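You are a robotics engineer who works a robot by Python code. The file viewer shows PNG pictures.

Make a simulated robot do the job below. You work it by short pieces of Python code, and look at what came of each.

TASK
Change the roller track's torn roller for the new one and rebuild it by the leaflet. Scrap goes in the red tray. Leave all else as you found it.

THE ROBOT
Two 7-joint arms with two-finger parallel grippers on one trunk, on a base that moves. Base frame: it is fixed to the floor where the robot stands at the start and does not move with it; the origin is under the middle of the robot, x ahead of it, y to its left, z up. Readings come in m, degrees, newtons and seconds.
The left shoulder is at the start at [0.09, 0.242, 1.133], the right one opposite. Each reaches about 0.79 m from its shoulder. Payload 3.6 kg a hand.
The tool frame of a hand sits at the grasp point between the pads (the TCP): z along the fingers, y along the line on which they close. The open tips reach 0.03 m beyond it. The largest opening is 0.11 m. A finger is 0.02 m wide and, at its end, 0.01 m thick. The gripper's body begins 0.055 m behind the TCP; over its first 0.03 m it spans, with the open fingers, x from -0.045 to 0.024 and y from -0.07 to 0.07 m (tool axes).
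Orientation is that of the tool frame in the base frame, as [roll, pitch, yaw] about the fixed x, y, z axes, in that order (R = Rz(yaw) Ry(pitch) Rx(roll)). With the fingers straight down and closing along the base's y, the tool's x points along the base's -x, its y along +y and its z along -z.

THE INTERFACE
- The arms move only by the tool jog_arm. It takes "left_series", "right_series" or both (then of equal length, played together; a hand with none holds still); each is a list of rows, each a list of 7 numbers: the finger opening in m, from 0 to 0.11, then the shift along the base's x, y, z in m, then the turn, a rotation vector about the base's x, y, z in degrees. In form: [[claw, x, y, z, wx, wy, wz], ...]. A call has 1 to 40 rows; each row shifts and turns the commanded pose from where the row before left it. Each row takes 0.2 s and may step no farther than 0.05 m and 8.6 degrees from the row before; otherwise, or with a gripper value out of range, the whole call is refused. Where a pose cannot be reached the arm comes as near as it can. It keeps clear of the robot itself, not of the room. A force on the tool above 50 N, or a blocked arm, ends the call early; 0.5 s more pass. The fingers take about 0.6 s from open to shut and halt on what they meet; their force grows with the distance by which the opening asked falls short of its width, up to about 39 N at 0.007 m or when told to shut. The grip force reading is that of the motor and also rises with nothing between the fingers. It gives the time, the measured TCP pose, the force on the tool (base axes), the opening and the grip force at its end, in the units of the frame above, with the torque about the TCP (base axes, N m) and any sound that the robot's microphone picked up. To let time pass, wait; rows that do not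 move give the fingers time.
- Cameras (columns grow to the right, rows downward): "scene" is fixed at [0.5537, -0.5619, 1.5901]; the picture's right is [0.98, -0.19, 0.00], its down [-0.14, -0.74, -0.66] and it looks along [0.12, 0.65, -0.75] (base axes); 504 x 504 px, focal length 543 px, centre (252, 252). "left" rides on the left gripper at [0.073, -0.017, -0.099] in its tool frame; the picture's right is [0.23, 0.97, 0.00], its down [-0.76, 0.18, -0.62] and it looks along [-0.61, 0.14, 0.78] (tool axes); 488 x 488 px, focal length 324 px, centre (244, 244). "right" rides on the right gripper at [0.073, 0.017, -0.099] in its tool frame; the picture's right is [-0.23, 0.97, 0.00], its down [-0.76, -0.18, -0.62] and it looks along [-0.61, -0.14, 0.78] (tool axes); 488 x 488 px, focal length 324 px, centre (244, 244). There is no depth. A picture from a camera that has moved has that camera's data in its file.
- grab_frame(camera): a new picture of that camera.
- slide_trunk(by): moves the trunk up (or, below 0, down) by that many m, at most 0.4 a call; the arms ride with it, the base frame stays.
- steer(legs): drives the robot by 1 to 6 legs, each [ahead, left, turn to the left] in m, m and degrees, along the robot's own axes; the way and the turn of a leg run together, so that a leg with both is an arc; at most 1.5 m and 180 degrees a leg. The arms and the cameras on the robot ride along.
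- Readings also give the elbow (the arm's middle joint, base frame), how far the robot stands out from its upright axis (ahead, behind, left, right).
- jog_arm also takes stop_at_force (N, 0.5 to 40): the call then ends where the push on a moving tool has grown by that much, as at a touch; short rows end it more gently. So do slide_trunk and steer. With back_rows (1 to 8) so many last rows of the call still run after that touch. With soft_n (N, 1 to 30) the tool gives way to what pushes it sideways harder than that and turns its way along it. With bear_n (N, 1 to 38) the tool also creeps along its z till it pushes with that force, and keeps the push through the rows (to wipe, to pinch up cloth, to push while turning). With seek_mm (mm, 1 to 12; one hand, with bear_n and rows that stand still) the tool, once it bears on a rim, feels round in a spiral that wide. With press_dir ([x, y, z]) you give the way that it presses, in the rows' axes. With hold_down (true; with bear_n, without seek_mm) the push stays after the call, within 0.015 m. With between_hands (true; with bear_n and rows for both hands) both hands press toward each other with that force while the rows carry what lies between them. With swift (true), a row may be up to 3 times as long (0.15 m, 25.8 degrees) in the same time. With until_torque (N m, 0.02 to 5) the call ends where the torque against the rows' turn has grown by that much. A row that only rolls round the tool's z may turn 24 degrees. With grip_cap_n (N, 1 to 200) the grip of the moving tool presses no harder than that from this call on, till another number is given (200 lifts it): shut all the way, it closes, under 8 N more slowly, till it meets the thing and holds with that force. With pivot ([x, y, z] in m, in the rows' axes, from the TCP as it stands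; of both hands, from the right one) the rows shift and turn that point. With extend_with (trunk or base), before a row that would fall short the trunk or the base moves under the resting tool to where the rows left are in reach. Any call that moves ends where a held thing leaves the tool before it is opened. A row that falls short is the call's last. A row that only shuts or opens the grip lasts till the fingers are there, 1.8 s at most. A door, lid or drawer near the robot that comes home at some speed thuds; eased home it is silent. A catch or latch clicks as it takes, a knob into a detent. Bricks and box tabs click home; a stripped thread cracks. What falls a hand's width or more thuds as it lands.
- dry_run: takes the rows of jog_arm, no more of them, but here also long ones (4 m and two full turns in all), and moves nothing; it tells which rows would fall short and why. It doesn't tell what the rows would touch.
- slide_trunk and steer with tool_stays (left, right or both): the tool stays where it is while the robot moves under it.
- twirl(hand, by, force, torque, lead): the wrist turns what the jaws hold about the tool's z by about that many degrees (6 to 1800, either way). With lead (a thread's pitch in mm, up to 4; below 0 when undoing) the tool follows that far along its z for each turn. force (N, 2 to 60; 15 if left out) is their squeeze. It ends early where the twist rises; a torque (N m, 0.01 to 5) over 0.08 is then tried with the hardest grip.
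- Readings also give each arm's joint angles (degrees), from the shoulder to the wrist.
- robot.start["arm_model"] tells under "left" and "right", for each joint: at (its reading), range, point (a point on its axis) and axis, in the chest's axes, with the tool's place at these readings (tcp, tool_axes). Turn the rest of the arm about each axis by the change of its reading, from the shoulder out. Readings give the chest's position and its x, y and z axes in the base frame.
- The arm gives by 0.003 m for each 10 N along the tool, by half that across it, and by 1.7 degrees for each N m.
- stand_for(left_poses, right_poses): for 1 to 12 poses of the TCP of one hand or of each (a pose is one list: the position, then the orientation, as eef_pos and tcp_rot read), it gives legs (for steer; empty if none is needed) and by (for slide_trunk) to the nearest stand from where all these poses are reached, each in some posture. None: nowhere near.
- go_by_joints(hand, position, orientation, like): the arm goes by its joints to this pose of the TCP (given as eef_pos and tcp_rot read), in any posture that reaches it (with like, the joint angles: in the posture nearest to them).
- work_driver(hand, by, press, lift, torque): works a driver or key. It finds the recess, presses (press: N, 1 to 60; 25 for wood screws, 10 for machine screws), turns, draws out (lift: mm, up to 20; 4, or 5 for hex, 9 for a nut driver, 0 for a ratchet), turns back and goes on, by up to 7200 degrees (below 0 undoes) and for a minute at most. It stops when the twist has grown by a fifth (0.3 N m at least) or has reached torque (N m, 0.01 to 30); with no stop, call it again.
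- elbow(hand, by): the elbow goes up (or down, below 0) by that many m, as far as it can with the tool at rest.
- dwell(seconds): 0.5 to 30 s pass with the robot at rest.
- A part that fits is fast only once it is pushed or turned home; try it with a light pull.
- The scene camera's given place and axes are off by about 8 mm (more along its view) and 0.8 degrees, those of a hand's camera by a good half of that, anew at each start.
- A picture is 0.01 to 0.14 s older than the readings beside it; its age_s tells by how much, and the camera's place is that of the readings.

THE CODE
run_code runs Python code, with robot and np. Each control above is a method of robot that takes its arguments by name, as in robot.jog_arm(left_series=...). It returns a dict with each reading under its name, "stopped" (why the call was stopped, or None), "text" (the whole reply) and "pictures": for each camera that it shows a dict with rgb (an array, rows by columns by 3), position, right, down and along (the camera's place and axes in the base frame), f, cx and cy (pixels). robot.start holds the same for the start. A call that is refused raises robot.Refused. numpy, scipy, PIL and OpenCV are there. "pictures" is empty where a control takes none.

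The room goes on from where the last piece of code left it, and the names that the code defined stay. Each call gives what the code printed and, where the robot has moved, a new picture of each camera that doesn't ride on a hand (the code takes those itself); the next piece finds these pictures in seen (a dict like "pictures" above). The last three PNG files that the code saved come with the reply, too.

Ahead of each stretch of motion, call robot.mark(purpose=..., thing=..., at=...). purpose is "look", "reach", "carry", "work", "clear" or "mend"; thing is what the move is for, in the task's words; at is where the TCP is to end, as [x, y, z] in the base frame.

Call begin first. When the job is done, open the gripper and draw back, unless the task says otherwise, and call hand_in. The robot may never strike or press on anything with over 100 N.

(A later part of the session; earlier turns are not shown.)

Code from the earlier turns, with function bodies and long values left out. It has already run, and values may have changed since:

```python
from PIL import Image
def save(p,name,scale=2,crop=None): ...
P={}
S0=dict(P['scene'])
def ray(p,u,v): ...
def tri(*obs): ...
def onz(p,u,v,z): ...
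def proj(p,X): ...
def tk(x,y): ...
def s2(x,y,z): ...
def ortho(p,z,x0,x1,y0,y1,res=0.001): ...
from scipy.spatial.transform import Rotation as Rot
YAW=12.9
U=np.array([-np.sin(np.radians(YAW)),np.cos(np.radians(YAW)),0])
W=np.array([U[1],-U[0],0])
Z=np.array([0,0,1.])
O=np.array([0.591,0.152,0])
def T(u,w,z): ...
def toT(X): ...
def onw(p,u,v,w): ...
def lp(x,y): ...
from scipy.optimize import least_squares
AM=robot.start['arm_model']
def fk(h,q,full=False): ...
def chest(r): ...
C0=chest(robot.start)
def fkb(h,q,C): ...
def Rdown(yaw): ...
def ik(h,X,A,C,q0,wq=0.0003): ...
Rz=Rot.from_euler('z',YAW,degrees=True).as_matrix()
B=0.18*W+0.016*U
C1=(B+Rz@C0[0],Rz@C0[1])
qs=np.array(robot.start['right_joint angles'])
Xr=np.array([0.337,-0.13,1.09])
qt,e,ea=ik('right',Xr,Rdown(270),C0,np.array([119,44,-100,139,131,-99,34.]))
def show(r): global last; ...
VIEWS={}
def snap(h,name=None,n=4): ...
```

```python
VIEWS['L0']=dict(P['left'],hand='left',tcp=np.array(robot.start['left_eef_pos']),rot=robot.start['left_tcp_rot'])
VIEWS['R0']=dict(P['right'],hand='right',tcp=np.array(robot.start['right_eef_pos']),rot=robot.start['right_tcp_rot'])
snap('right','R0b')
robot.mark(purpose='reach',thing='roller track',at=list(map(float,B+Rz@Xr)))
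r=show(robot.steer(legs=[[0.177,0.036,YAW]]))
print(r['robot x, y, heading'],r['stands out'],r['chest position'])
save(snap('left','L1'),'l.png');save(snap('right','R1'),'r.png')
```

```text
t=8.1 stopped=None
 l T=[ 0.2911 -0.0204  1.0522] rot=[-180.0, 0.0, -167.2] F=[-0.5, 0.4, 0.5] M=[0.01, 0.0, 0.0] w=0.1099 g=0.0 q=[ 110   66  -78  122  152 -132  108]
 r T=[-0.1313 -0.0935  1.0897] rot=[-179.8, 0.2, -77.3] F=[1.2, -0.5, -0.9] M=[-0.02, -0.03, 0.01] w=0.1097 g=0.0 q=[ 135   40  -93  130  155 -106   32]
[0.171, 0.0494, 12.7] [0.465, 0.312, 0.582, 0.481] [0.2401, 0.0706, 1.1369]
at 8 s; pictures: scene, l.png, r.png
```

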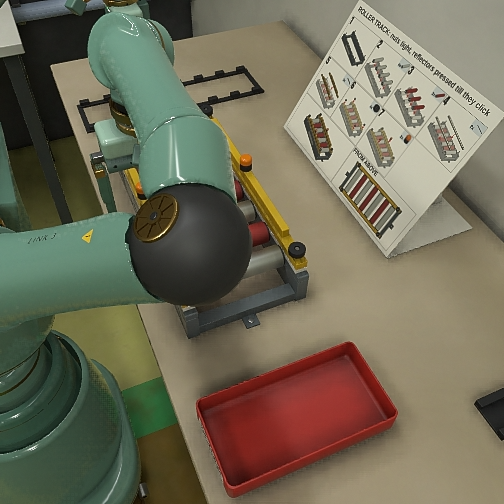

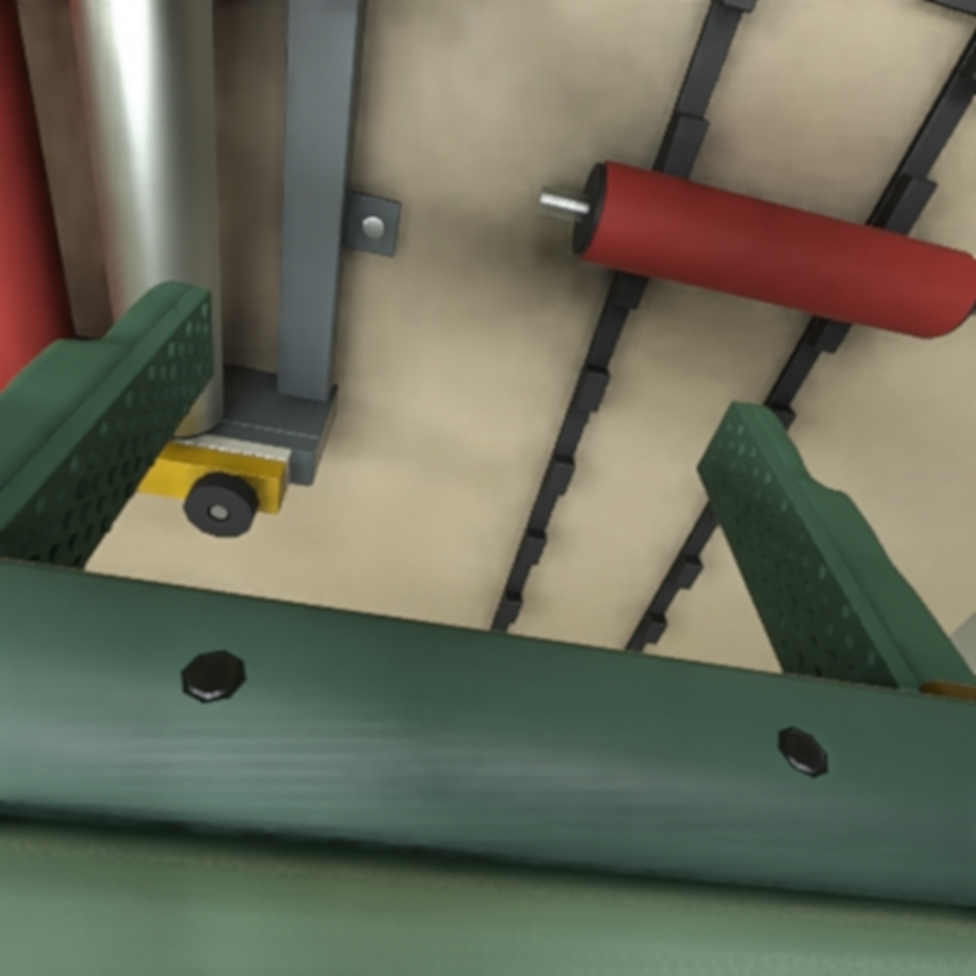

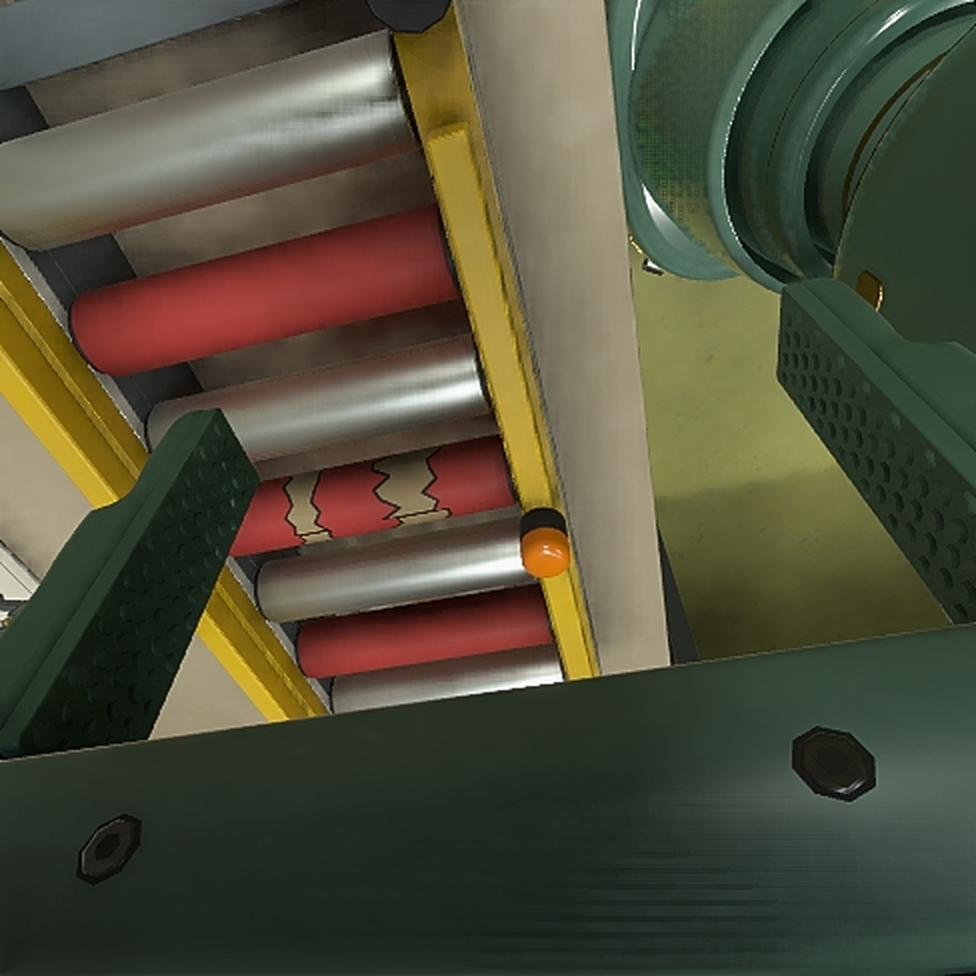

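```python
from scipy.spatial.transform import Slerp
def pose(h,r=None):
    r=r or last
    return np.array(r[h+'_eef_pos']),Rot.from_euler('xyz',r[h+'_tcp_rot'],degrees=True).as_matrix()
CL={'left':0.11,'right':0.11}
def dense(h,wps,rad=0.03,start=None):
    # wps: list of (pos, R or None, claw or None); corners rounded
    X0,A0=start if start else pose(h)
    Xs=[X0];As=[A0];Cs=[CL[h]]
    for x,a,c in wps:
        Xs.append(np.array(x,float));As.append(As[-1] if a is None else a);Cs.append(Cs[-1] if c is None else c)
    n=len(Xs)
    L=[max(np.linalg.norm(Xs[i+1]-Xs[i]),np.degrees(Rot.from_matrix(As[i+1]@As[i].T).magnitude())*0.005,1e-5) for i in range(n-1)]
    S=np.r_[0,np.cumsum(L)];Xs=np.array(Xs)
    sl=Slerp(S,Rot.from_matrix(np.array(As)))
    def f(s):
        s=min(max(s,0),S[-1]);x=np.array([np.interp(s,S,Xs[:,k]) for k in range(3)])
        for i in range(1,n-1):
            r=min(rad,L[i-1]*.5,L[i]*.5)
            if abs(s-S[i])<r:
                a=Xs[i]+(Xs[i-1]-Xs[i])*r/L[i-1];b=Xs[i]+(Xs[i+1]-Xs[i])*r/L[i];t=(s-S[i]+r)/(2*r)
                x=(1-t)**2*a+2*t*(1-t)*Xs[i]+t*t*b
        return x,sl(s).as_matrix(),float(np.interp(s,S,Cs))
    return f,S[-1]
def prof(n):
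    t=(np.arange(n)+.5)/n;k=min(.35,2.5/n);v=np.minimum(1,np.minimum(t/k,(1-t)/k))*.85+.15
    return np.r_[0,np.cumsum(v)/v.sum()]
def rows_for(h,f,L,n):
    ps=[f(s*L) for s in prof(n)];out=[]
    for a,b in zip(ps[:-1],ps[1:]):
        out.append([round(b[2],5)]+list(map(float,b[0]-a[0]))+list(map(float,Rot.from_matrix(b[1]@a[1].T).as_rotvec(degrees=True))))
    return out
def plan(left=None,right=None,v=0.038,rad=0.03,starts={}):
    D={h:dense(h,w,rad,starts.get(h)) for h,w in (('left',left),('right',right)) if w}
    Lm=max(d[1] for d in D.values());n=1
    while np.diff(prof(n)).max()*Lm>v: n+=1
    return {h+'_series':rows_for(h,d[0],d[1],n) for h,d in D.items()}
def move(left=None,right=None,v=0.038,rad=0.03,dry=False,starts={},tail=0,**kw):
    a=plan(left,right,v,rad,starts)
    for k in a: a[k]+= [[a[k][-1][0],0,0,0,0,0,0]]*tail
    if dry: print(len(list(a.values())[0]),robot.dry_run(**a)['text']);return
    r=robot.jog_arm(**a,**kw)
    for k in a: CL[k[:-7]]=a[k][-1][0]
    return show(r)
def mark(p,t,x): robot.mark(purpose=p,thing=t,at=[round(float(k),4) for k in x])
RL=Rdown(90+YAW);RR=Rdown(270+YAW)
a=dict(left=[(T(.09,.093,1.07),RL,.046)],right=[(T(-.055,-.093,1.055),RR,.046)])
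move(**a,dry=True)
```

```text
14 every row is in reach
at 8 s; pictures: scene
```

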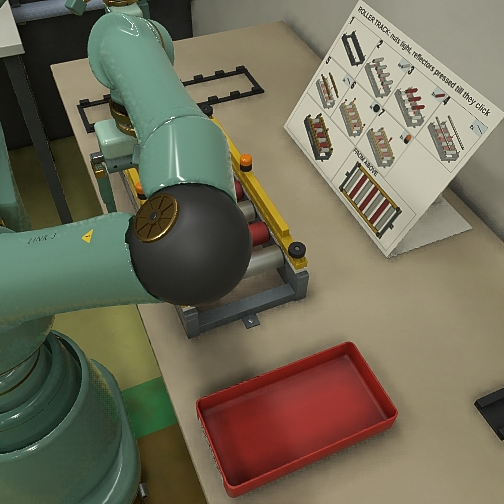

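```python
mark('reach','reflectors',T(-.055,-.093,1.055))
move(**a)
save(snap('left','L2'),'l.png');save(snap('right','R2'),'r.png')
```

```text
t=11.9 stopped=None
 l T=[0.0888 0.0938 1.0695] rot=[-179.9, 0.0, 102.8] F=[-0.3, 0.2, 0.0] M=[0.01, 0.01, -0.02] w=0.0460 g=0.1 q=[ 106   21  -73   87  148 -140   31]
 r T=[-0.0564 -0.0921  1.0555] rot=[-179.9, -0.1, -77.0] F=[0.2, 0.8, -0.4] M=[0.0, -0.03, 0.0] w=0.0462 g=0.0 q=[130  24 -94 125 146 -98  38]
 | left joints allow a turn about the tool's z of: [220.0, -190.0] | right joints allow a turn about the tool's z of: [170.0, -250.0]
at 12 s; pictures: scene, l.png, r.png
```

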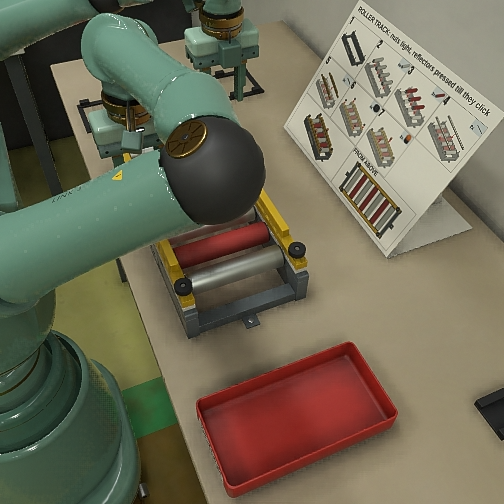

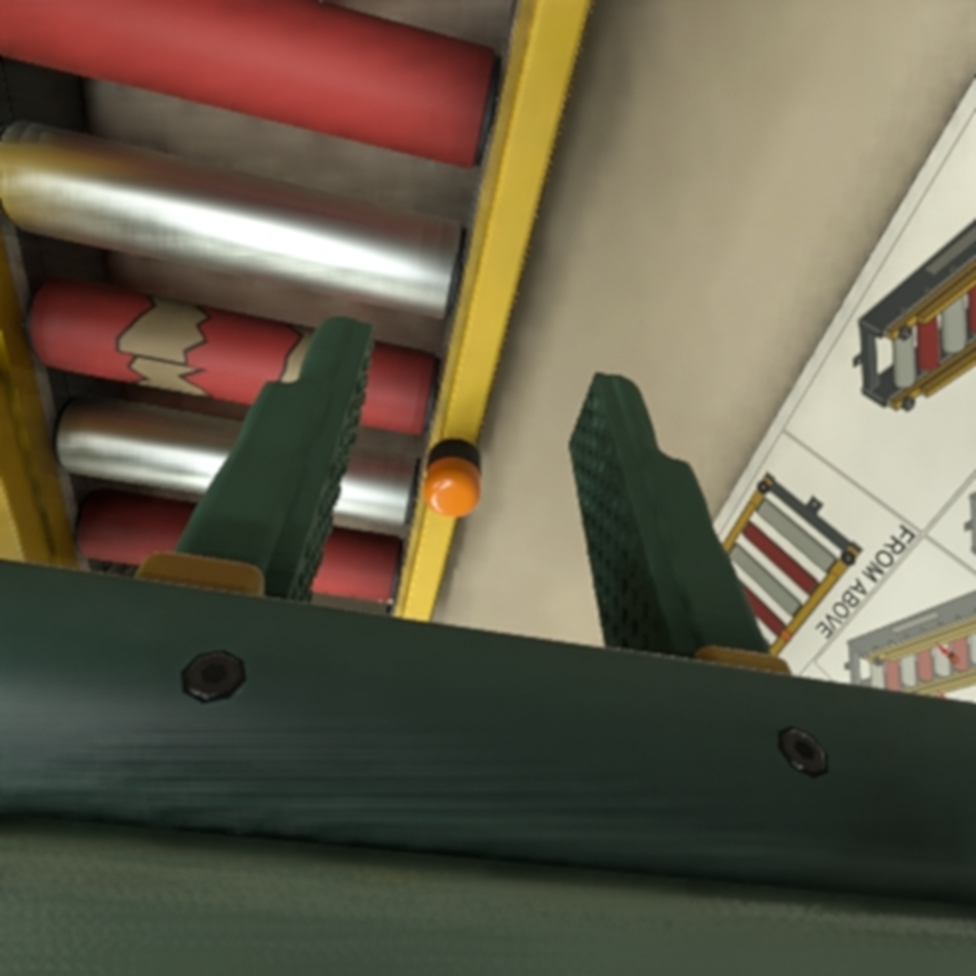

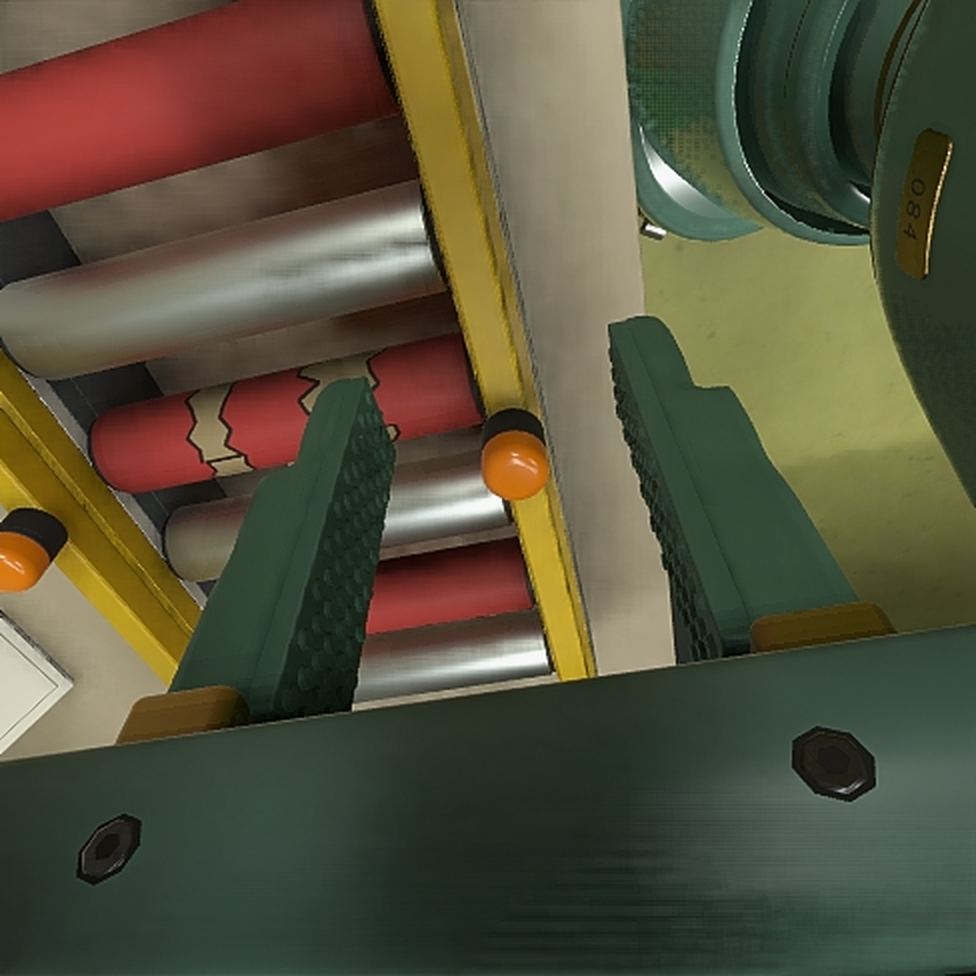

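```python
from PIL import ImageDraw
def tile(p,cx,cy,half=20,sc=10,marks=(),gain=1.0,label=''):
    x0,y0=int(round(cx))-half,int(round(cy))-half
    rgb=p['rgb'] if gain==1 else (255*(p['rgb']/255.)**(1/gain)).astype(np.uint8)
    im=Image.fromarray(rgb).crop((x0,y0,x0+2*half,y0+2*half)).resize((2*half*sc,2*half*sc),Image.BICUBIC)
    d=ImageDraw.Draw(im);st=5 if half<=25 else 10
    for k in range(2*half+1):
        if (x0+k)%st==0: d.line([(k*sc,0),(k*sc,8)],fill=(0,255,255));d.text((k*sc+2,8),str(x0+k),fill=(0,255,255))
        if (y0+k)%st==0: d.line([(0,k*sc),(8,k*sc)],fill=(0,255,255));d.text((10,k*sc-5),str(y0+k),fill=(0,255,255))
    for m in marks:
        x,y=(m[0]-x0)*sc,(m[1]-y0)*sc;d.line([(x-5,y),(x+5,y)],fill=(255,0,255));d.line([(x,y-5),(x,y+5)],fill=(255,0,255))
    d.text((30,2*half*sc-14),'%s origin %d,%d'%(label,x0,y0),fill=(255,255,0))
    return im
def sheet(tiles,name,cols=4):
    w,h=tiles[0].size;rows=(len(tiles)+cols-1)//cols
    im=Image.new('RGB',(w*min(cols,len(tiles)),h*rows))
    for i,t in enumerate(tiles): im.paste(t,((i%cols)*w,(i//cols)*h))
    im.save(name)
def tool2px(p,xt):
    A=Rot.from_euler('xyz',p['rot'],degrees=True).as_matrix();return proj(p,p['tcp']+A@np.array(xt))
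for h,ks in (('l',(('L1',.11),('L2',.046))),('r',(('R1',.1097),('R2',.0462)))):
    ts=[]
    for k,w in ks:
        p=VIEWS[k]
        for s in (-1,1):
            ms=[tool2px(p,[x,s*w/2,.03]) for x in (.01,-.01)];c=np.mean(ms,0);print(k,s,np.round(ms,1))
            ts.append(tile(p,c[0],c[1],35,8,ms,1.6,k))
    sheet(ts,h+'.png',2)
```

```text
L1 -1 [[124.5 152.2]
 [124.3 193.5]]
L1 1 [[368.4 204.4]
 [350.  237.8]]
L2 -1 [[198.5 164.6]
 [192.4 204. ]]
L2 1 [[301.2 186.6]
 [287.4 222.7]]
R1 -1 [[124.6 205.3]
 [142.8 238.9]]
R1 1 [[370.9 153.2]
 [370.5 194.8]]
R2 -1 [[188.2 191.9]
 [201.9 227.5]]
R2 1 [[291.4 170.1]
 [297.3 208.9]]
at 12 s; pictures: l.png, r.png
```

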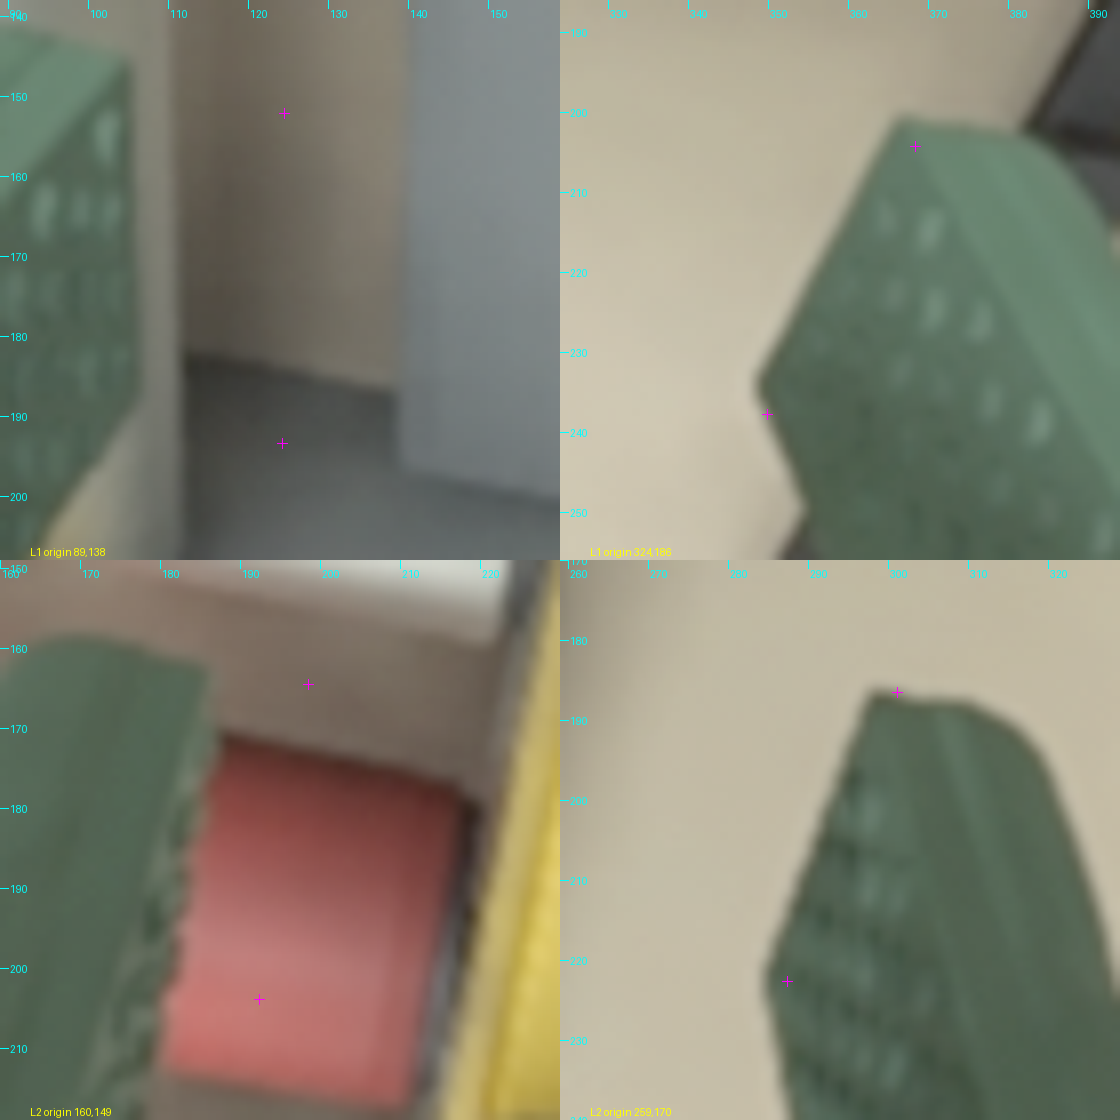

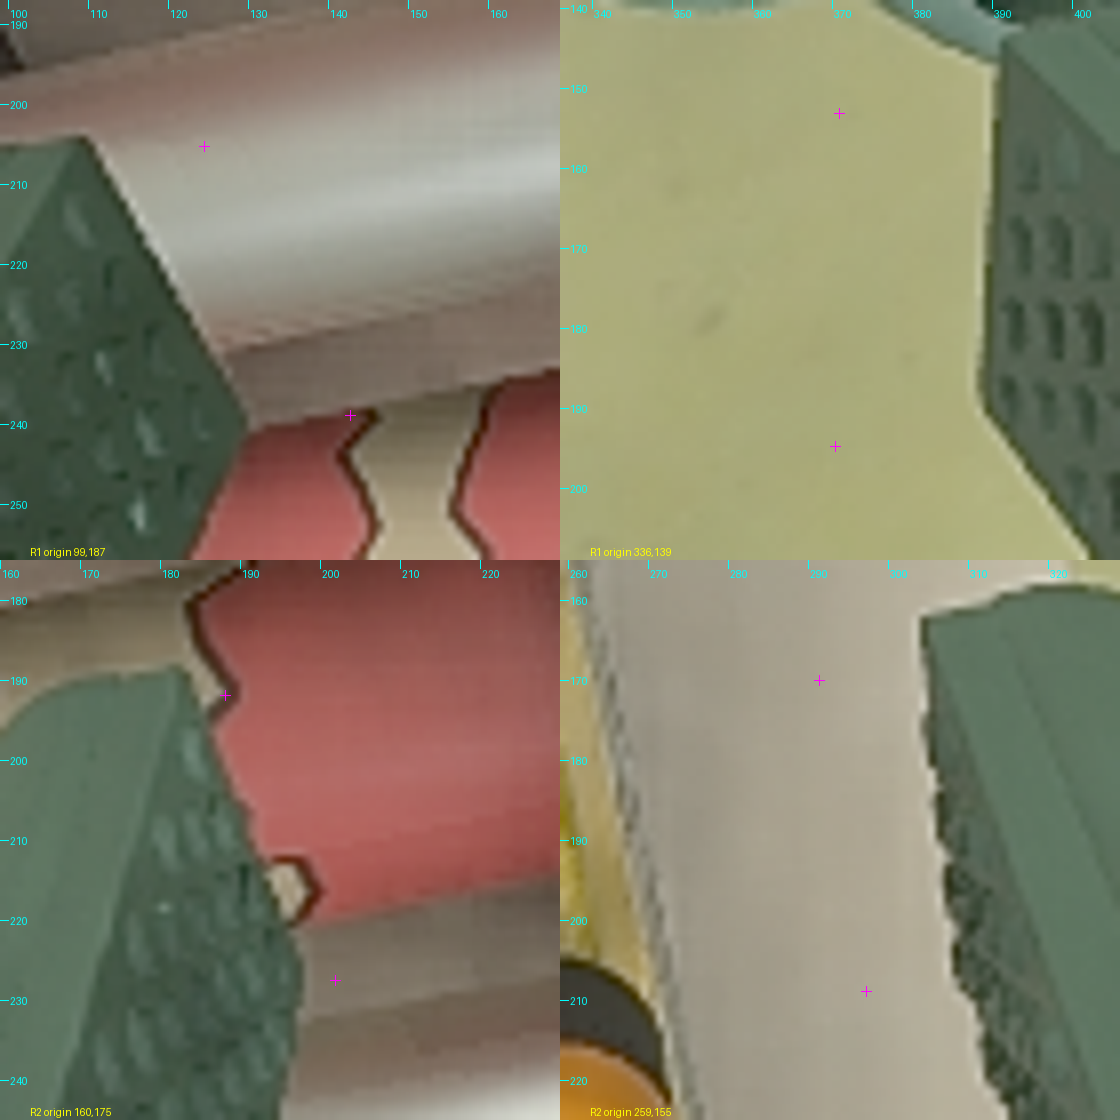

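```python
VIEWS['S0']=dict(S0,hand='scene')
sheet([tile(VIEWS['R1'],185,245,50,6,label='R1'),tile(VIEWS['R2'],145,205,60,5,label='R2'),tile(VIEWS['L2'],105,175,60,5,label='L2'),tile(VIEWS['S0'],198,202,30,10,label='S0')],'a.png',2)
sheet([tile(VIEWS['L0'],284,212,20,8,label='L0'),tile(VIEWS['L0'],304,236,20,8,label='L0'),tile(VIEWS['L0'],228,208,20,8,label='L0'),tile(VIEWS['L0'],308,165,20,8,label='L0'),
 tile(VIEWS['L1'],110,255,20,8,label='L1'),tile(VIEWS['L1'],186,113,20,8,label='L1'),tile(VIEWS['L1'],156,208,20,8,label='L1'),tile(VIEWS['L1'],282,102,20,8,label='L1'),
 tile(VIEWS['R0'],267,272,20,8,label='R0'),tile(VIEWS['R0'],308,252,20,8,label='R0'),tile(VIEWS['R0'],238,234,20,8,label='R0'),tile(VIEWS['R1'],223,66,20,8,label='R1'),
 tile(VIEWS['R1'],272,272,20,8,label='R1'),tile(VIEWS['R2'],257,230,25,6,label='R2'),tile(VIEWS['R2'],20,275,25,6,label='R2'),tile(VIEWS['L2'],226,240,20,8,label='L2')],'b.png',4)
save(VIEWS['R0b'],'c.png')
```

```text
at 12 s; pictures: a.png, b.png, c.png
```

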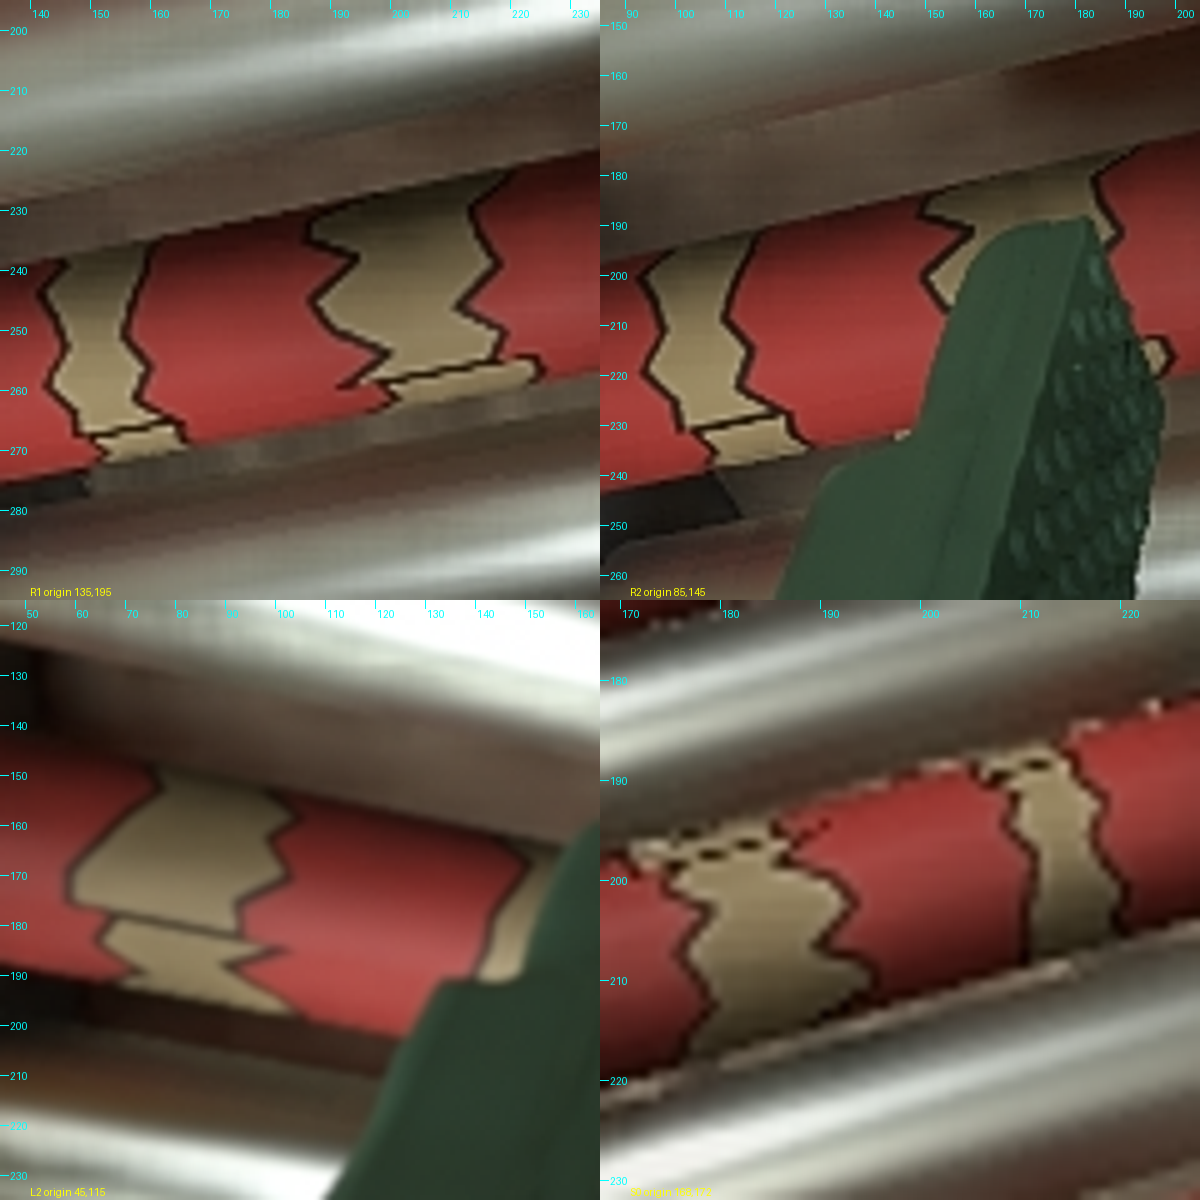

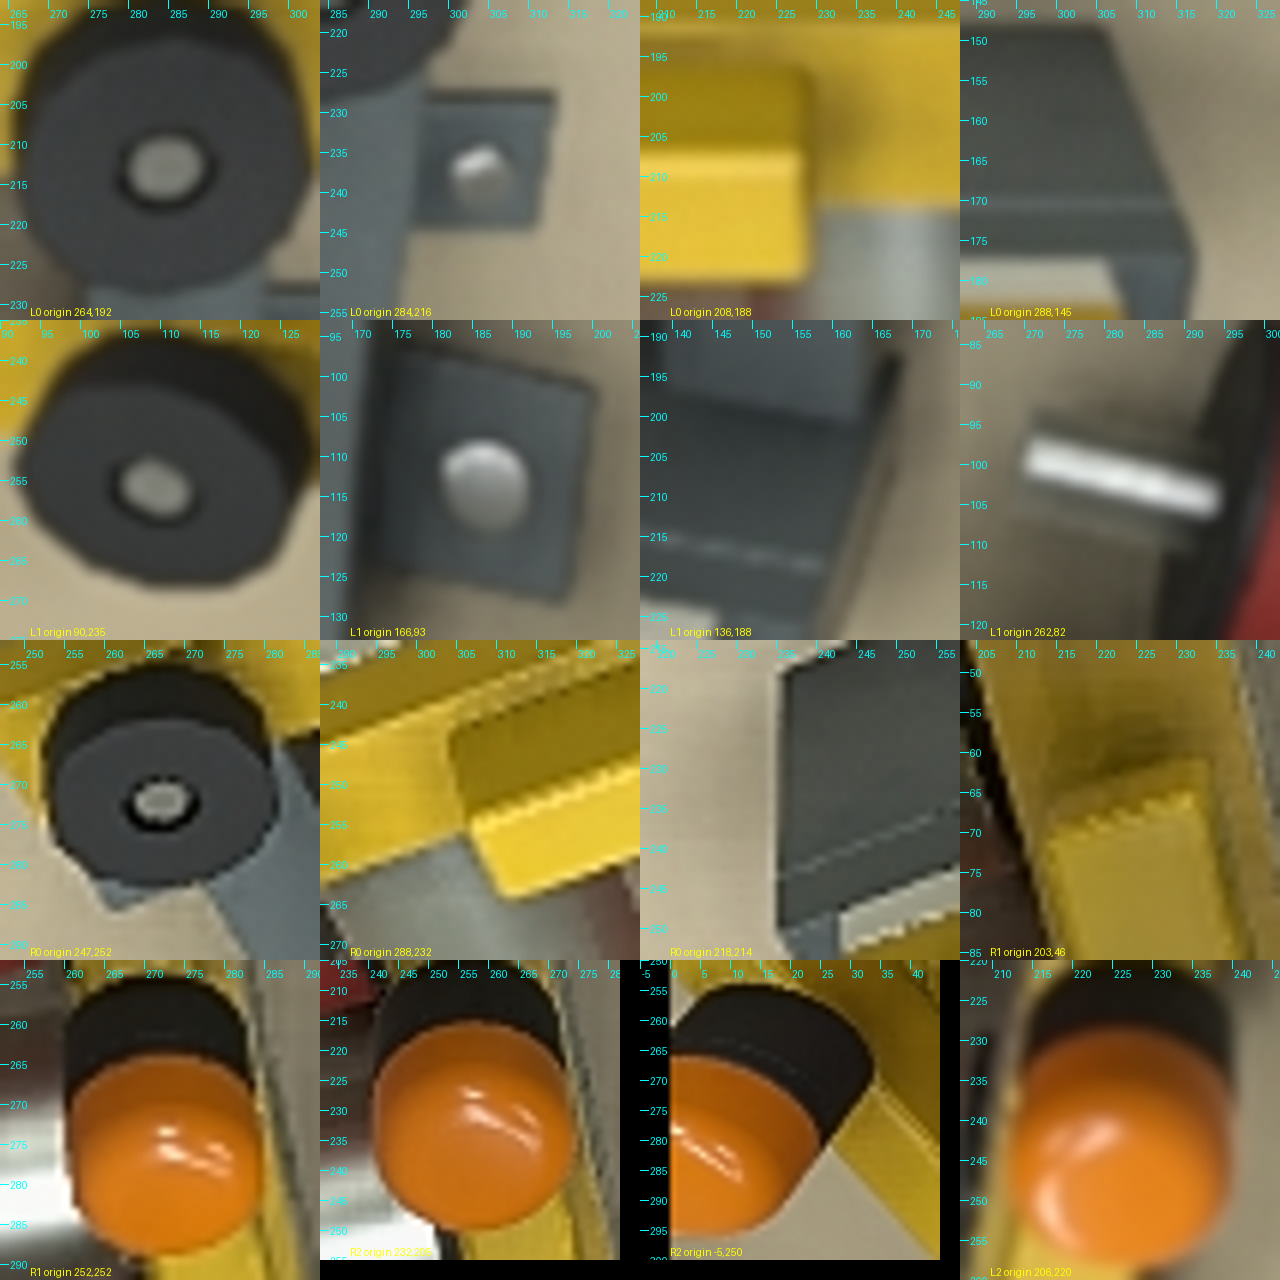

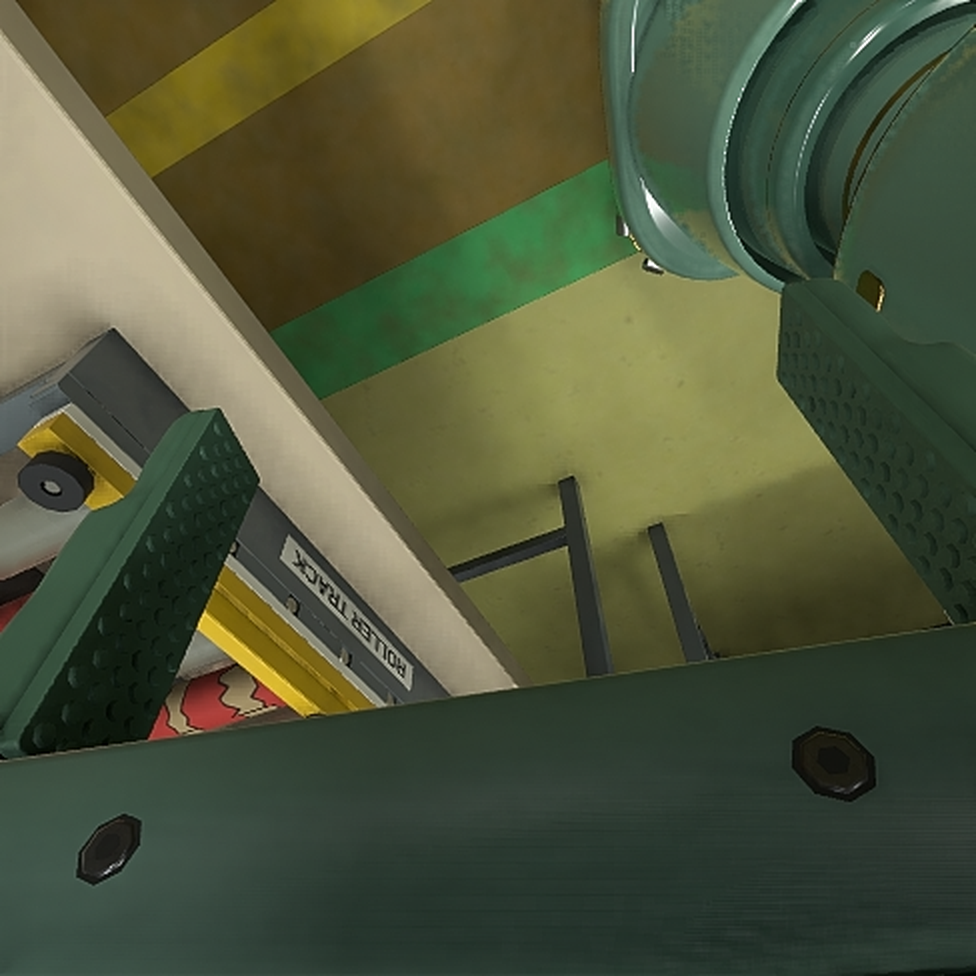

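```python
V=VIEWS
sheet([tile(V['R0b'],26,243,20,8,label='R0b'),tile(V['R0b'],45,178,20,8,label='R0b'),tile(V['R0b'],145,275,20,8,label='R0b'),tile(V['R0b'],200,335,20,8,label='R0b'),
 tile(V['S0'],114,131,10,16,label='S0'),tile(V['S0'],183,285,10,16,label='S0'),tile(V['S0'],206,109,10,16,label='S0'),tile(V['S0'],297,249,10,16,label='S0'),
 tile(V['S0'],174,267,10,16,label='S0'),tile(V['S0'],120,143,10,16,label='S0'),tile(V['S0'],191,333,10,16,label='S0'),tile(V['S0'],251,321,10,16,label='S0'),
 tile(V['R0'],378,170,20,8,label='R0'),tile(V['L0'],130,158,20,8,label='L0'),tile(V['R2'],30,342,20,8,label='R2'),tile(V['S0'],387,252,10,16,label='S0')],'b.png',4)
```

```text
at 12 s; pictures: b.png
```

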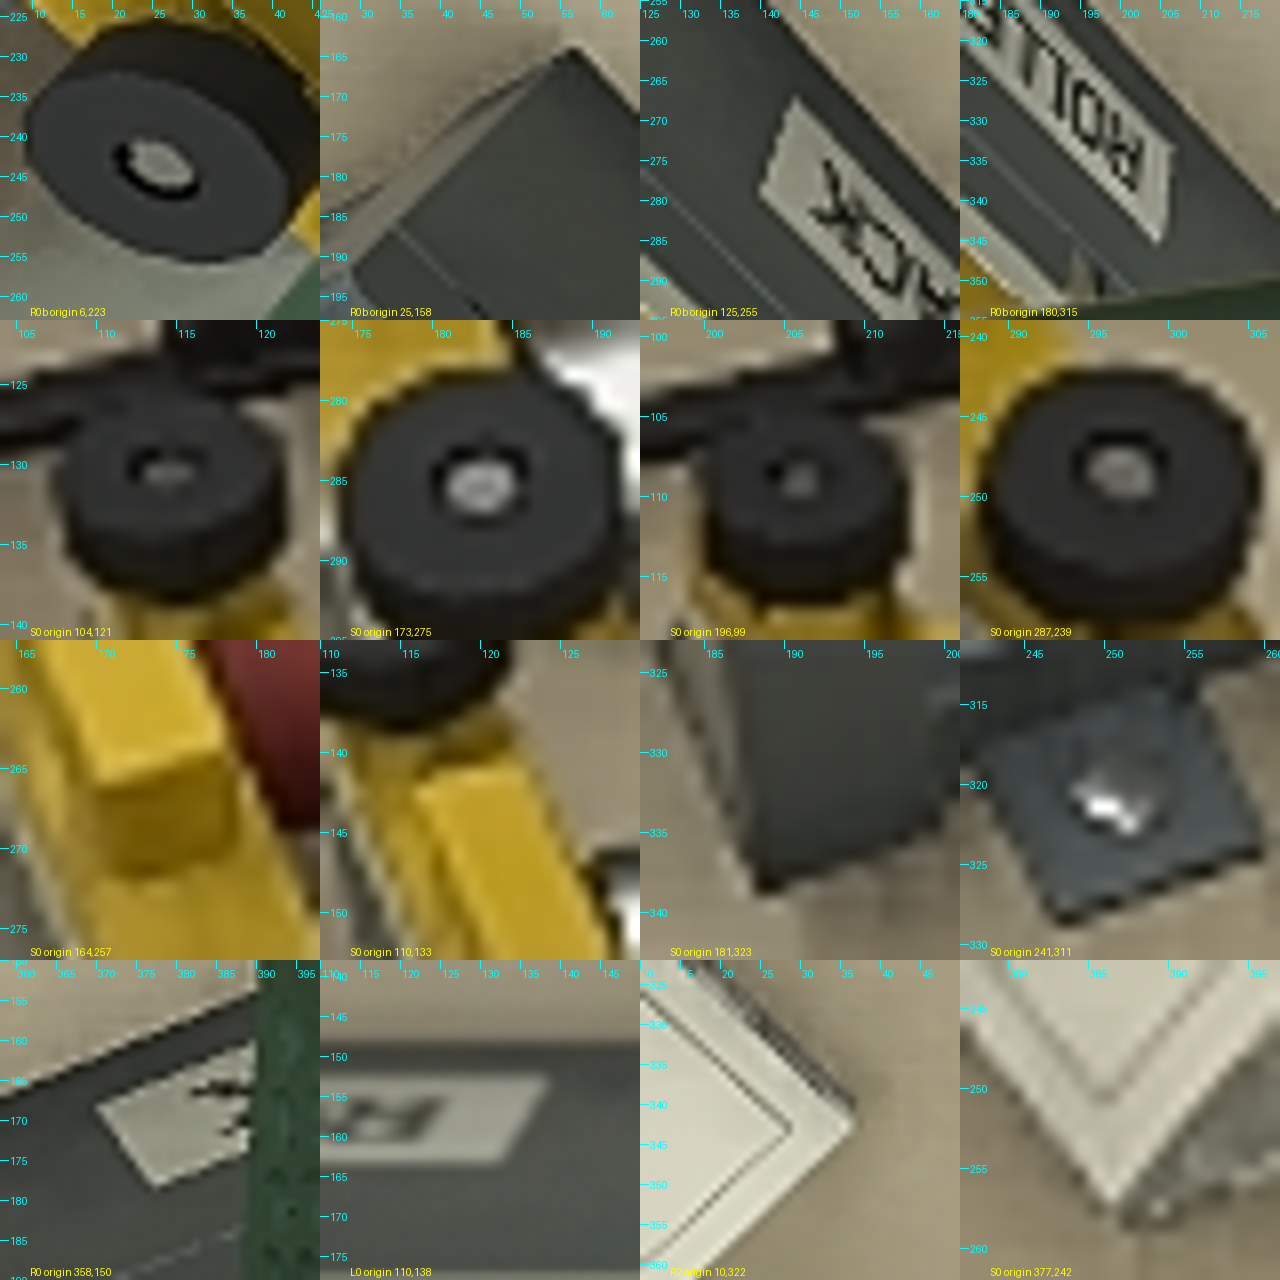

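```python
PAR=dict(u0=(0,.02),w0=(0,.02),yaw=(0,3),su=(.204,.02),sw=(.093,.02),sz=(.958,.02),ru=(.16,.02),rh=(.006,.01),rz=(.957,.02),
 fu=(.23,.02),fw=(.103,.02),tz=(.86,.03),fz=(.917,.02),tu=(.25,.02),tw=(.01,.02),tabz=(.863,.02),fa=(.01,.0005),ftz=(.03,.01),fgap=(0,.002))
for h,sp,sr in (('left',.005,.5),('right',.005,.5),('scene',.008,.8)):
    for k in 'xyz': PAR[h+'p'+k]=(0,sp*(2 if k=='z' else 1));PAR[h+'r'+k]=(0,sr)
    PAR[h+'f']=(0,.0005);PAR[h+'k']=(0,.0005)
def model_pt(n,p):
    sg={'L':1,'R':-1,'N':-1,'F':1}
    k=n.split('_')
    if k[0]=='s': x=(sg[k[1][1]]*p['su'],sg[k[1][0]]*p['sw'],p['sz'])
    elif k[0]=='r': x=(sg[k[1][1]]*p['ru'],sg[k[1][0]]*(p['sw']+(p['rh'] if k[2]=='o' else -p['rh'])),p['rz'])
    elif k[0]=='f': x=(sg[k[1][1]]*p['fu'],sg[k[1][0]]*p['fw'],p['tz'] if k[2]=='b' else p['fz'])
    elif k[0]=='tab': x=(sg[k[1][1]]*p['tu'],sg[k[1][0]]*p['tw'],p['tabz'])
    else: return None
    return trk(x,p)
def trk(x,p=None):
    p=p or SOL
    a=np.radians(p['yaw']);u=U*np.cos(a)-W*np.sin(a);w=W*np.cos(a)+U*np.sin(a)
    return O+p['u0']*U+p['w0']*W+x[0]*u+x[1]*w+x[2]*Z
OBS=[]
def ob(v,**k):
    for n,xy in k.items(): OBS.append((v,n,xy[0],xy[1],xy[2] if len(xy)>2 else .5))
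ob('L0',s_NL=(284.7,212.9,.3),r_NL_o=(229,207,1),r_NL_i=(229.3,223.3,1),f_NL_b=(305.7,148.4),f_NL_t=(317.6,176.8),labLb=(139,152.3),labLt=(132.8,163.4),tab_NL=(313.7,229),tab_FL=(311.2,244.8),cb1=(289,298,1),cb2=(270,298,1))
ob('L1',s_FL=(109.5,256,.3),tab_NL=(200.6,102.3),tab_FL=(197,128.5),cb1=(163.5,201.2,1),cb2=(139,196.5,1))
ob('L2',t6=(102,185,1),t7=(89.7,187.8,.7),t8=(58.7,175.5,.7),t9=(64.3,183,.7))
ob('R0',s_NR=(267.2,272.1,.3),r_NR_o=(306.2,254,1),r_NR_i=(311.3,264.7,1),f_NR_b=(235.6,218.2),f_NR_t=(235.6,249.7),labRb=(369.8,168.2),labRt=(377.5,178.8),tab_FR=(261.3,285.8))
ob('R0b',s_NR=(25.9,243.4,.3),f_NR_b=(56.9,163.6),f_NR_t=(28.7,192),labRb=(144.4,266.8),labRt=(139.7,279.2),labLb=(206.8,333.2),labLt=(205,345.6))
ob('R1',r_NR_o=(233.3,64.3,1),r_NR_i=(213.8,69.7,1),t1=(141.8,243.8),t2=(155.8,250.7),t3=(143,259),t4=(187,245),t5=(213.7,229.7),t6=(191.5,259.7,1),t7=(199.8,253.7),t8=(224,254.3),t9=(219.3,250.3),t10=(218.2,239.2))
ob('R2',t1=(93.3,200.3),t2=(109.8,208.2),t3=(94,218.5),t4=(149.8,200.5),t5=(183.5,180.5),t8=(197.5,212.5,1),t10=(189.3,191.3),lf1=(29.2,343),lf2=(36.8,342.7))
ob('S0',s_NL=(114.4,130.4,.3),s_NR=(183,285.3,.3),s_FL=(205.9,108.9,.3),s_FR=(297.1,248.4,.3),r_NR_o=(169.8,266.3),r_NR_i=(178.2,263.6),r_NL_o=(115.8,142.2),r_NL_i=(122.3,140.6),f_NR_b=(188.3,339),tab_NR=(247,328),tab_FR=(260,323.5),t4=(193.2,202,.7),t7=(186.5,198,.7),t9=(174.7,200,.7),t10=(176,207,.7),lf1=(386,251.2),lf2=(386.5,257.2))
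FOBS=[('L1',.1099,-1,1,105.3,145.3),('L1',.1099,-1,-1,106.5,187.5),('L1',.1099,1,1,366.3,200.6),('L1',.1099,1,-1,348.3,234.2),('L2',.046,-1,1,186.3,162),('L2',.046,1,1,297.8,186),('L2',.046,1,-1,284.5,221.5),
 ('R1',.1097,-1,1,109.8,203.8),('R1',.1097,-1,-1,130.2,239.5),('R1',.1097,1,1,391.2,143.8),('R1',.1097,1,-1,388.3,189.5),('R2',.0462,-1,1,182.3,188),('R2',.0462,-1,-1,198,226.5),('R2',.0462,1,1,304,162.2)]
def calcam(v,p=None,d=None):
    p=p or SOL;h=v['hand'];M=np.array([v['right'],v['down'],v['along']]).T
    uu,_,vt=np.linalg.svd(M);M=uu@vt
    pos=np.array(v['position'])+M@np.array([p[h+'p'+k] for k in 'xyz'])
    M=M@Rot.from_rotvec([p[h+'r'+k] for k in 'xyz'],degrees=True).as_matrix()
    if d is not None:
        Rd=Rot.from_rotvec(d[3:],degrees=True).as_matrix();pos=v['tcp']+Rd@(pos-v['tcp'])+d[:3];M=Rd@M
    c=dict(v);c.update(position=pos,right=M[:,0],down=M[:,1],along=M[:,2],f=v['f']*(1+p[h+'f']),k=p[h+'k']);return c
def projk(c,X):
    q=proj(c,X)-[c['cx'],c['cy']];return q*(1+c['k']*(q@q)/c['f']**2)+[c['cx'],c['cy']]
def BA(verbose=True,sp=.0003,sr=.08):
    global SOL,FREE,VD
    names=list(PAR);p0={k:PAR[k][0] for k in names}
    free=sorted({o[1] for o in OBS if model_pt(o[1],p0) is None})
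    vs=sorted({o[0] for o in OBS if VIEWS[o[0]]['hand']!='scene'})
    f0=[tri(*[(VIEWS[o[0]],o[2],o[3]) for o in OBS if o[1]==n])[0] for n in free]
    mu=np.array([PAR[k][0] for k in names]);sd=np.array([PAR[k][1] for k in names]);N=len(names);nf=3*len(free)
    sv=np.array([sp]*3+[sr]*3)
    def un(x):
        return dict(zip(names,mu+sd*x[:N])),dict(zip(free,np.array(f0)+.01*x[N:N+nf].reshape(-1,3))),dict(zip(vs,x[N+nf:].reshape(-1,6)*sv))
    def res(x):
        p,F,D=un(x);C={v:calcam(VIEWS[v],p,D.get(v)) for v in {o[0] for o in OBS}};r=[]
        for v,n,a,b,s in OBS: r+=list((projk(C[v],F[n] if n in F else model_pt(n,p))-[a,b])/s)
        for v,w,sy,sx,a,b in FOBS:
            c=calcam(VIEWS[v],p);A=Rot.from_euler('xyz',c['rot'],degrees=True).as_matrix()
            r+=list((projk(c,c['tcp']+A@[sx*p['fa'],sy*(w+p['fgap'])/2,p['ftz']])-[a,b])/.7)
        return np.r_[r,x[:N],x[N+nf:]]
    s=least_squares(res,np.zeros(N+nf+6*len(vs)),loss='soft_l1',f_scale=2)
    SOL,FREE,VD=un(s.x);cov=np.linalg.inv(s.jac.T@s.jac);se=np.sqrt(np.diag(cov))[:N]*sd
    print('cost',round(s.cost,1),'n',len(OBS)+len(FOBS))
    if verbose: print('; '.join('%s %.4f(%.4f)'%(k,SOL[k],e) for k,e in zip(names,se)))
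    for i,o in enumerate(OBS+FOBS):
        e=s.fun[2*i:2*i+2]
        if np.abs(e).max()>2: print('  res',o,e.round(1))
BA()
print({k:toT(v) for k,v in FREE.items()})
```

```text
cost 815.6 n 87
u0 0.0044(0.0004); w0 0.0046(0.0007); yaw 0.4371(0.1022); su 0.2059(0.0004); sw 0.0927(0.0005); sz 0.9560(0.0049); ru 0.1661(0.0005); rh 0.0063(0.0004); rz 0.9536(0.0049); fu 0.2375(0.0006); fw 0.0976(0.0008); tz 0.8472(0.0051); fz 0.9093(0.0050); tu 0.2542(0.0007); tw 0.0112(0.0003); tabz 0.8609(0.0050); fa 0.0095(0.0001); ftz 0.0207(0.0048); fgap 0.0020(0.0005); leftpx 0.0023(0.0006); leftrx 0.9042(0.2805); leftpy 0.0083(0.0031); leftry 0.4919(0.1975); leftpz 0.0003(0.0038); leftrz 0.3903(0.1653); leftf 0.0000(0.0005); leftk 0.0000(0.0005); rightpx -0.0033(0.0004); rightrx 1.4428(0.1893); rightpy 0.0089(0.0030); rightry 0.8833(0.1439); rightpz 0.0080(0.0038); rightrz 0.2462(0.1299); rightf 0.0003(0.0005); rightk 0.0002(0.0005); scenepx -0.0942(0.0053); scenerx 12.8565(0.3725); scenepy 0.1915(0.0055); scenery 7.4704(0.3097); scenepz 0.0744(0.0074); scenerz -7.1067(0.2252); scenef -0.0001(0.0005); scenek -0.0000(0.0005)
  res ('L0', 'r_NL_o', 229, 207, 1) [ 0.6 -3.1]
  res ('L0', 'r_NL_i', 229.3, 223.3, 1) [ 0.8 -4.6]
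  res ('R0', 'r_NR_o', 306.2, 254, 1) [-1.7 -2.7]
  res ('R0', 'r_NR_i', 311.3, 264.7, 1) [-2.1 -3.8]
  res ('R0', 'tab_FR', 261.3, 285.8, 0.5) [-0.9  3.8]
  res ('R0b', 's_NR', 25.9, 243.4, 0.3) [1.  5.3]
  res ('R0b', 'f_NR_t', 28.7, 192, 0.5) [-0.5 -4.8]
  res ('R1', 't10', 218.2, 239.2, 0.5) [-0.4 -2.1]
  res ('R2', 'lf1', 29.2, 343, 0.5) [ 1.2 -2.2]
  res ('S0', 's_NL', 114.4, 130.4, 0.3) [-2.   0.5]
  res ('S0', 's_NR', 183, 285.3, 0.3) [ 11.1 -69.9]
  res ('S0', 's_FL', 205.9, 108.9, 0.3) [-0.1 66.5]
  res ('S0', 's_FR', 297.1, 248.4, 0.3) [21.   1.3]
  res ('S0', 'r_NR_o', 169.8, 266.3, 0.5) [  5.4 -34.7]
  res ('S0', 'r_NR_i', 178.2, 263.6, 0.5) [  5.7 -31.3]
  res ('S0', 'f_NR_b', 188.3, 339, 0.5) [-12.3  -1.3]
  res ('S0', 'tab_NR', 247, 328, 0.5) [-7.6  1.6]
  res ('S0', 'tab_FR', 260, 323.5, 0.5) [-6.1  5.2]
  res ('S0', 't7', 186.5, 198, 0.7) [-1.6  3. ]
  res ('S0', 't10', 176, 207, 0.7) [-2.1 -1.4]
  res ('L1', 0.1099, -1, 1, 105.3, 145.3) [0.5 2.9]
  res ('L1', 0.1099, -1, -1, 106.5, 187.5) [0.3 2.7]
  res ('L1', 0.1099, 1, 1, 366.3, 200.6) [1.6 2.8]
  res ('L1', 0.1099, 1, -1, 348.3, 234.2) [1.6 2.9]
  res ('L2', 0.046, -1, 1, 186.3, 162) [-3.  -2.5]
  res ('L2', 0.046, 1, 1, 297.8, 186) [-0.8 -2.6]
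  res ('R1', 0.1097, -1, 1, 109.8, 203.8) [ 2.7 -0.3]
  res ('R1', 0.1097, 1, -1, 388.3, 189.5) [ 1.3 -2.4]
{'cb1': array([0.2376, 0.087 , 0.8748]), 'cb2': array([0.2138, 0.0871, 0.8745]), 'labLb': array([ 0.0832, -0.0979,  0.8622]), 'labLt': array([ 0.0832, -0.0969,  0.8851]), 'labRb': array([-0.0734, -0.0914,  0.8575]), 'labRt': array([-0.0734, -0.0905,  0.8813]), 'lf1': array([ 3.6986,  4.5397, -2.5464]), 'lf2': array([ 7.0118,  8.2648, -5.7029]), 't1': array([-0.0221,  0.0389,  0.9203]), 't10': array([-0.0148, -0.04  ,  0.9264]), 't2': array([-0.0168,  0.024 ,  0.9297]), 't3': array([-0.0125,  0.0384,  0.9333]), 't4': array([-0.0171, -0.0095,  0.9316]), 't5': array([-0.0232, -0.0377,  0.9227]), 't6': array([ 0.0053, -0.0058,  0.9267]), 't7': array([ 0.0001, -0.0161,  0.9267]), 't8': array([ 0.006 , -0.0404,  0.9263]), 't9': array([ 0.0002, -0.0366,  0.9267])}
at 12 s; pictures: none, as the robot has not moved
```

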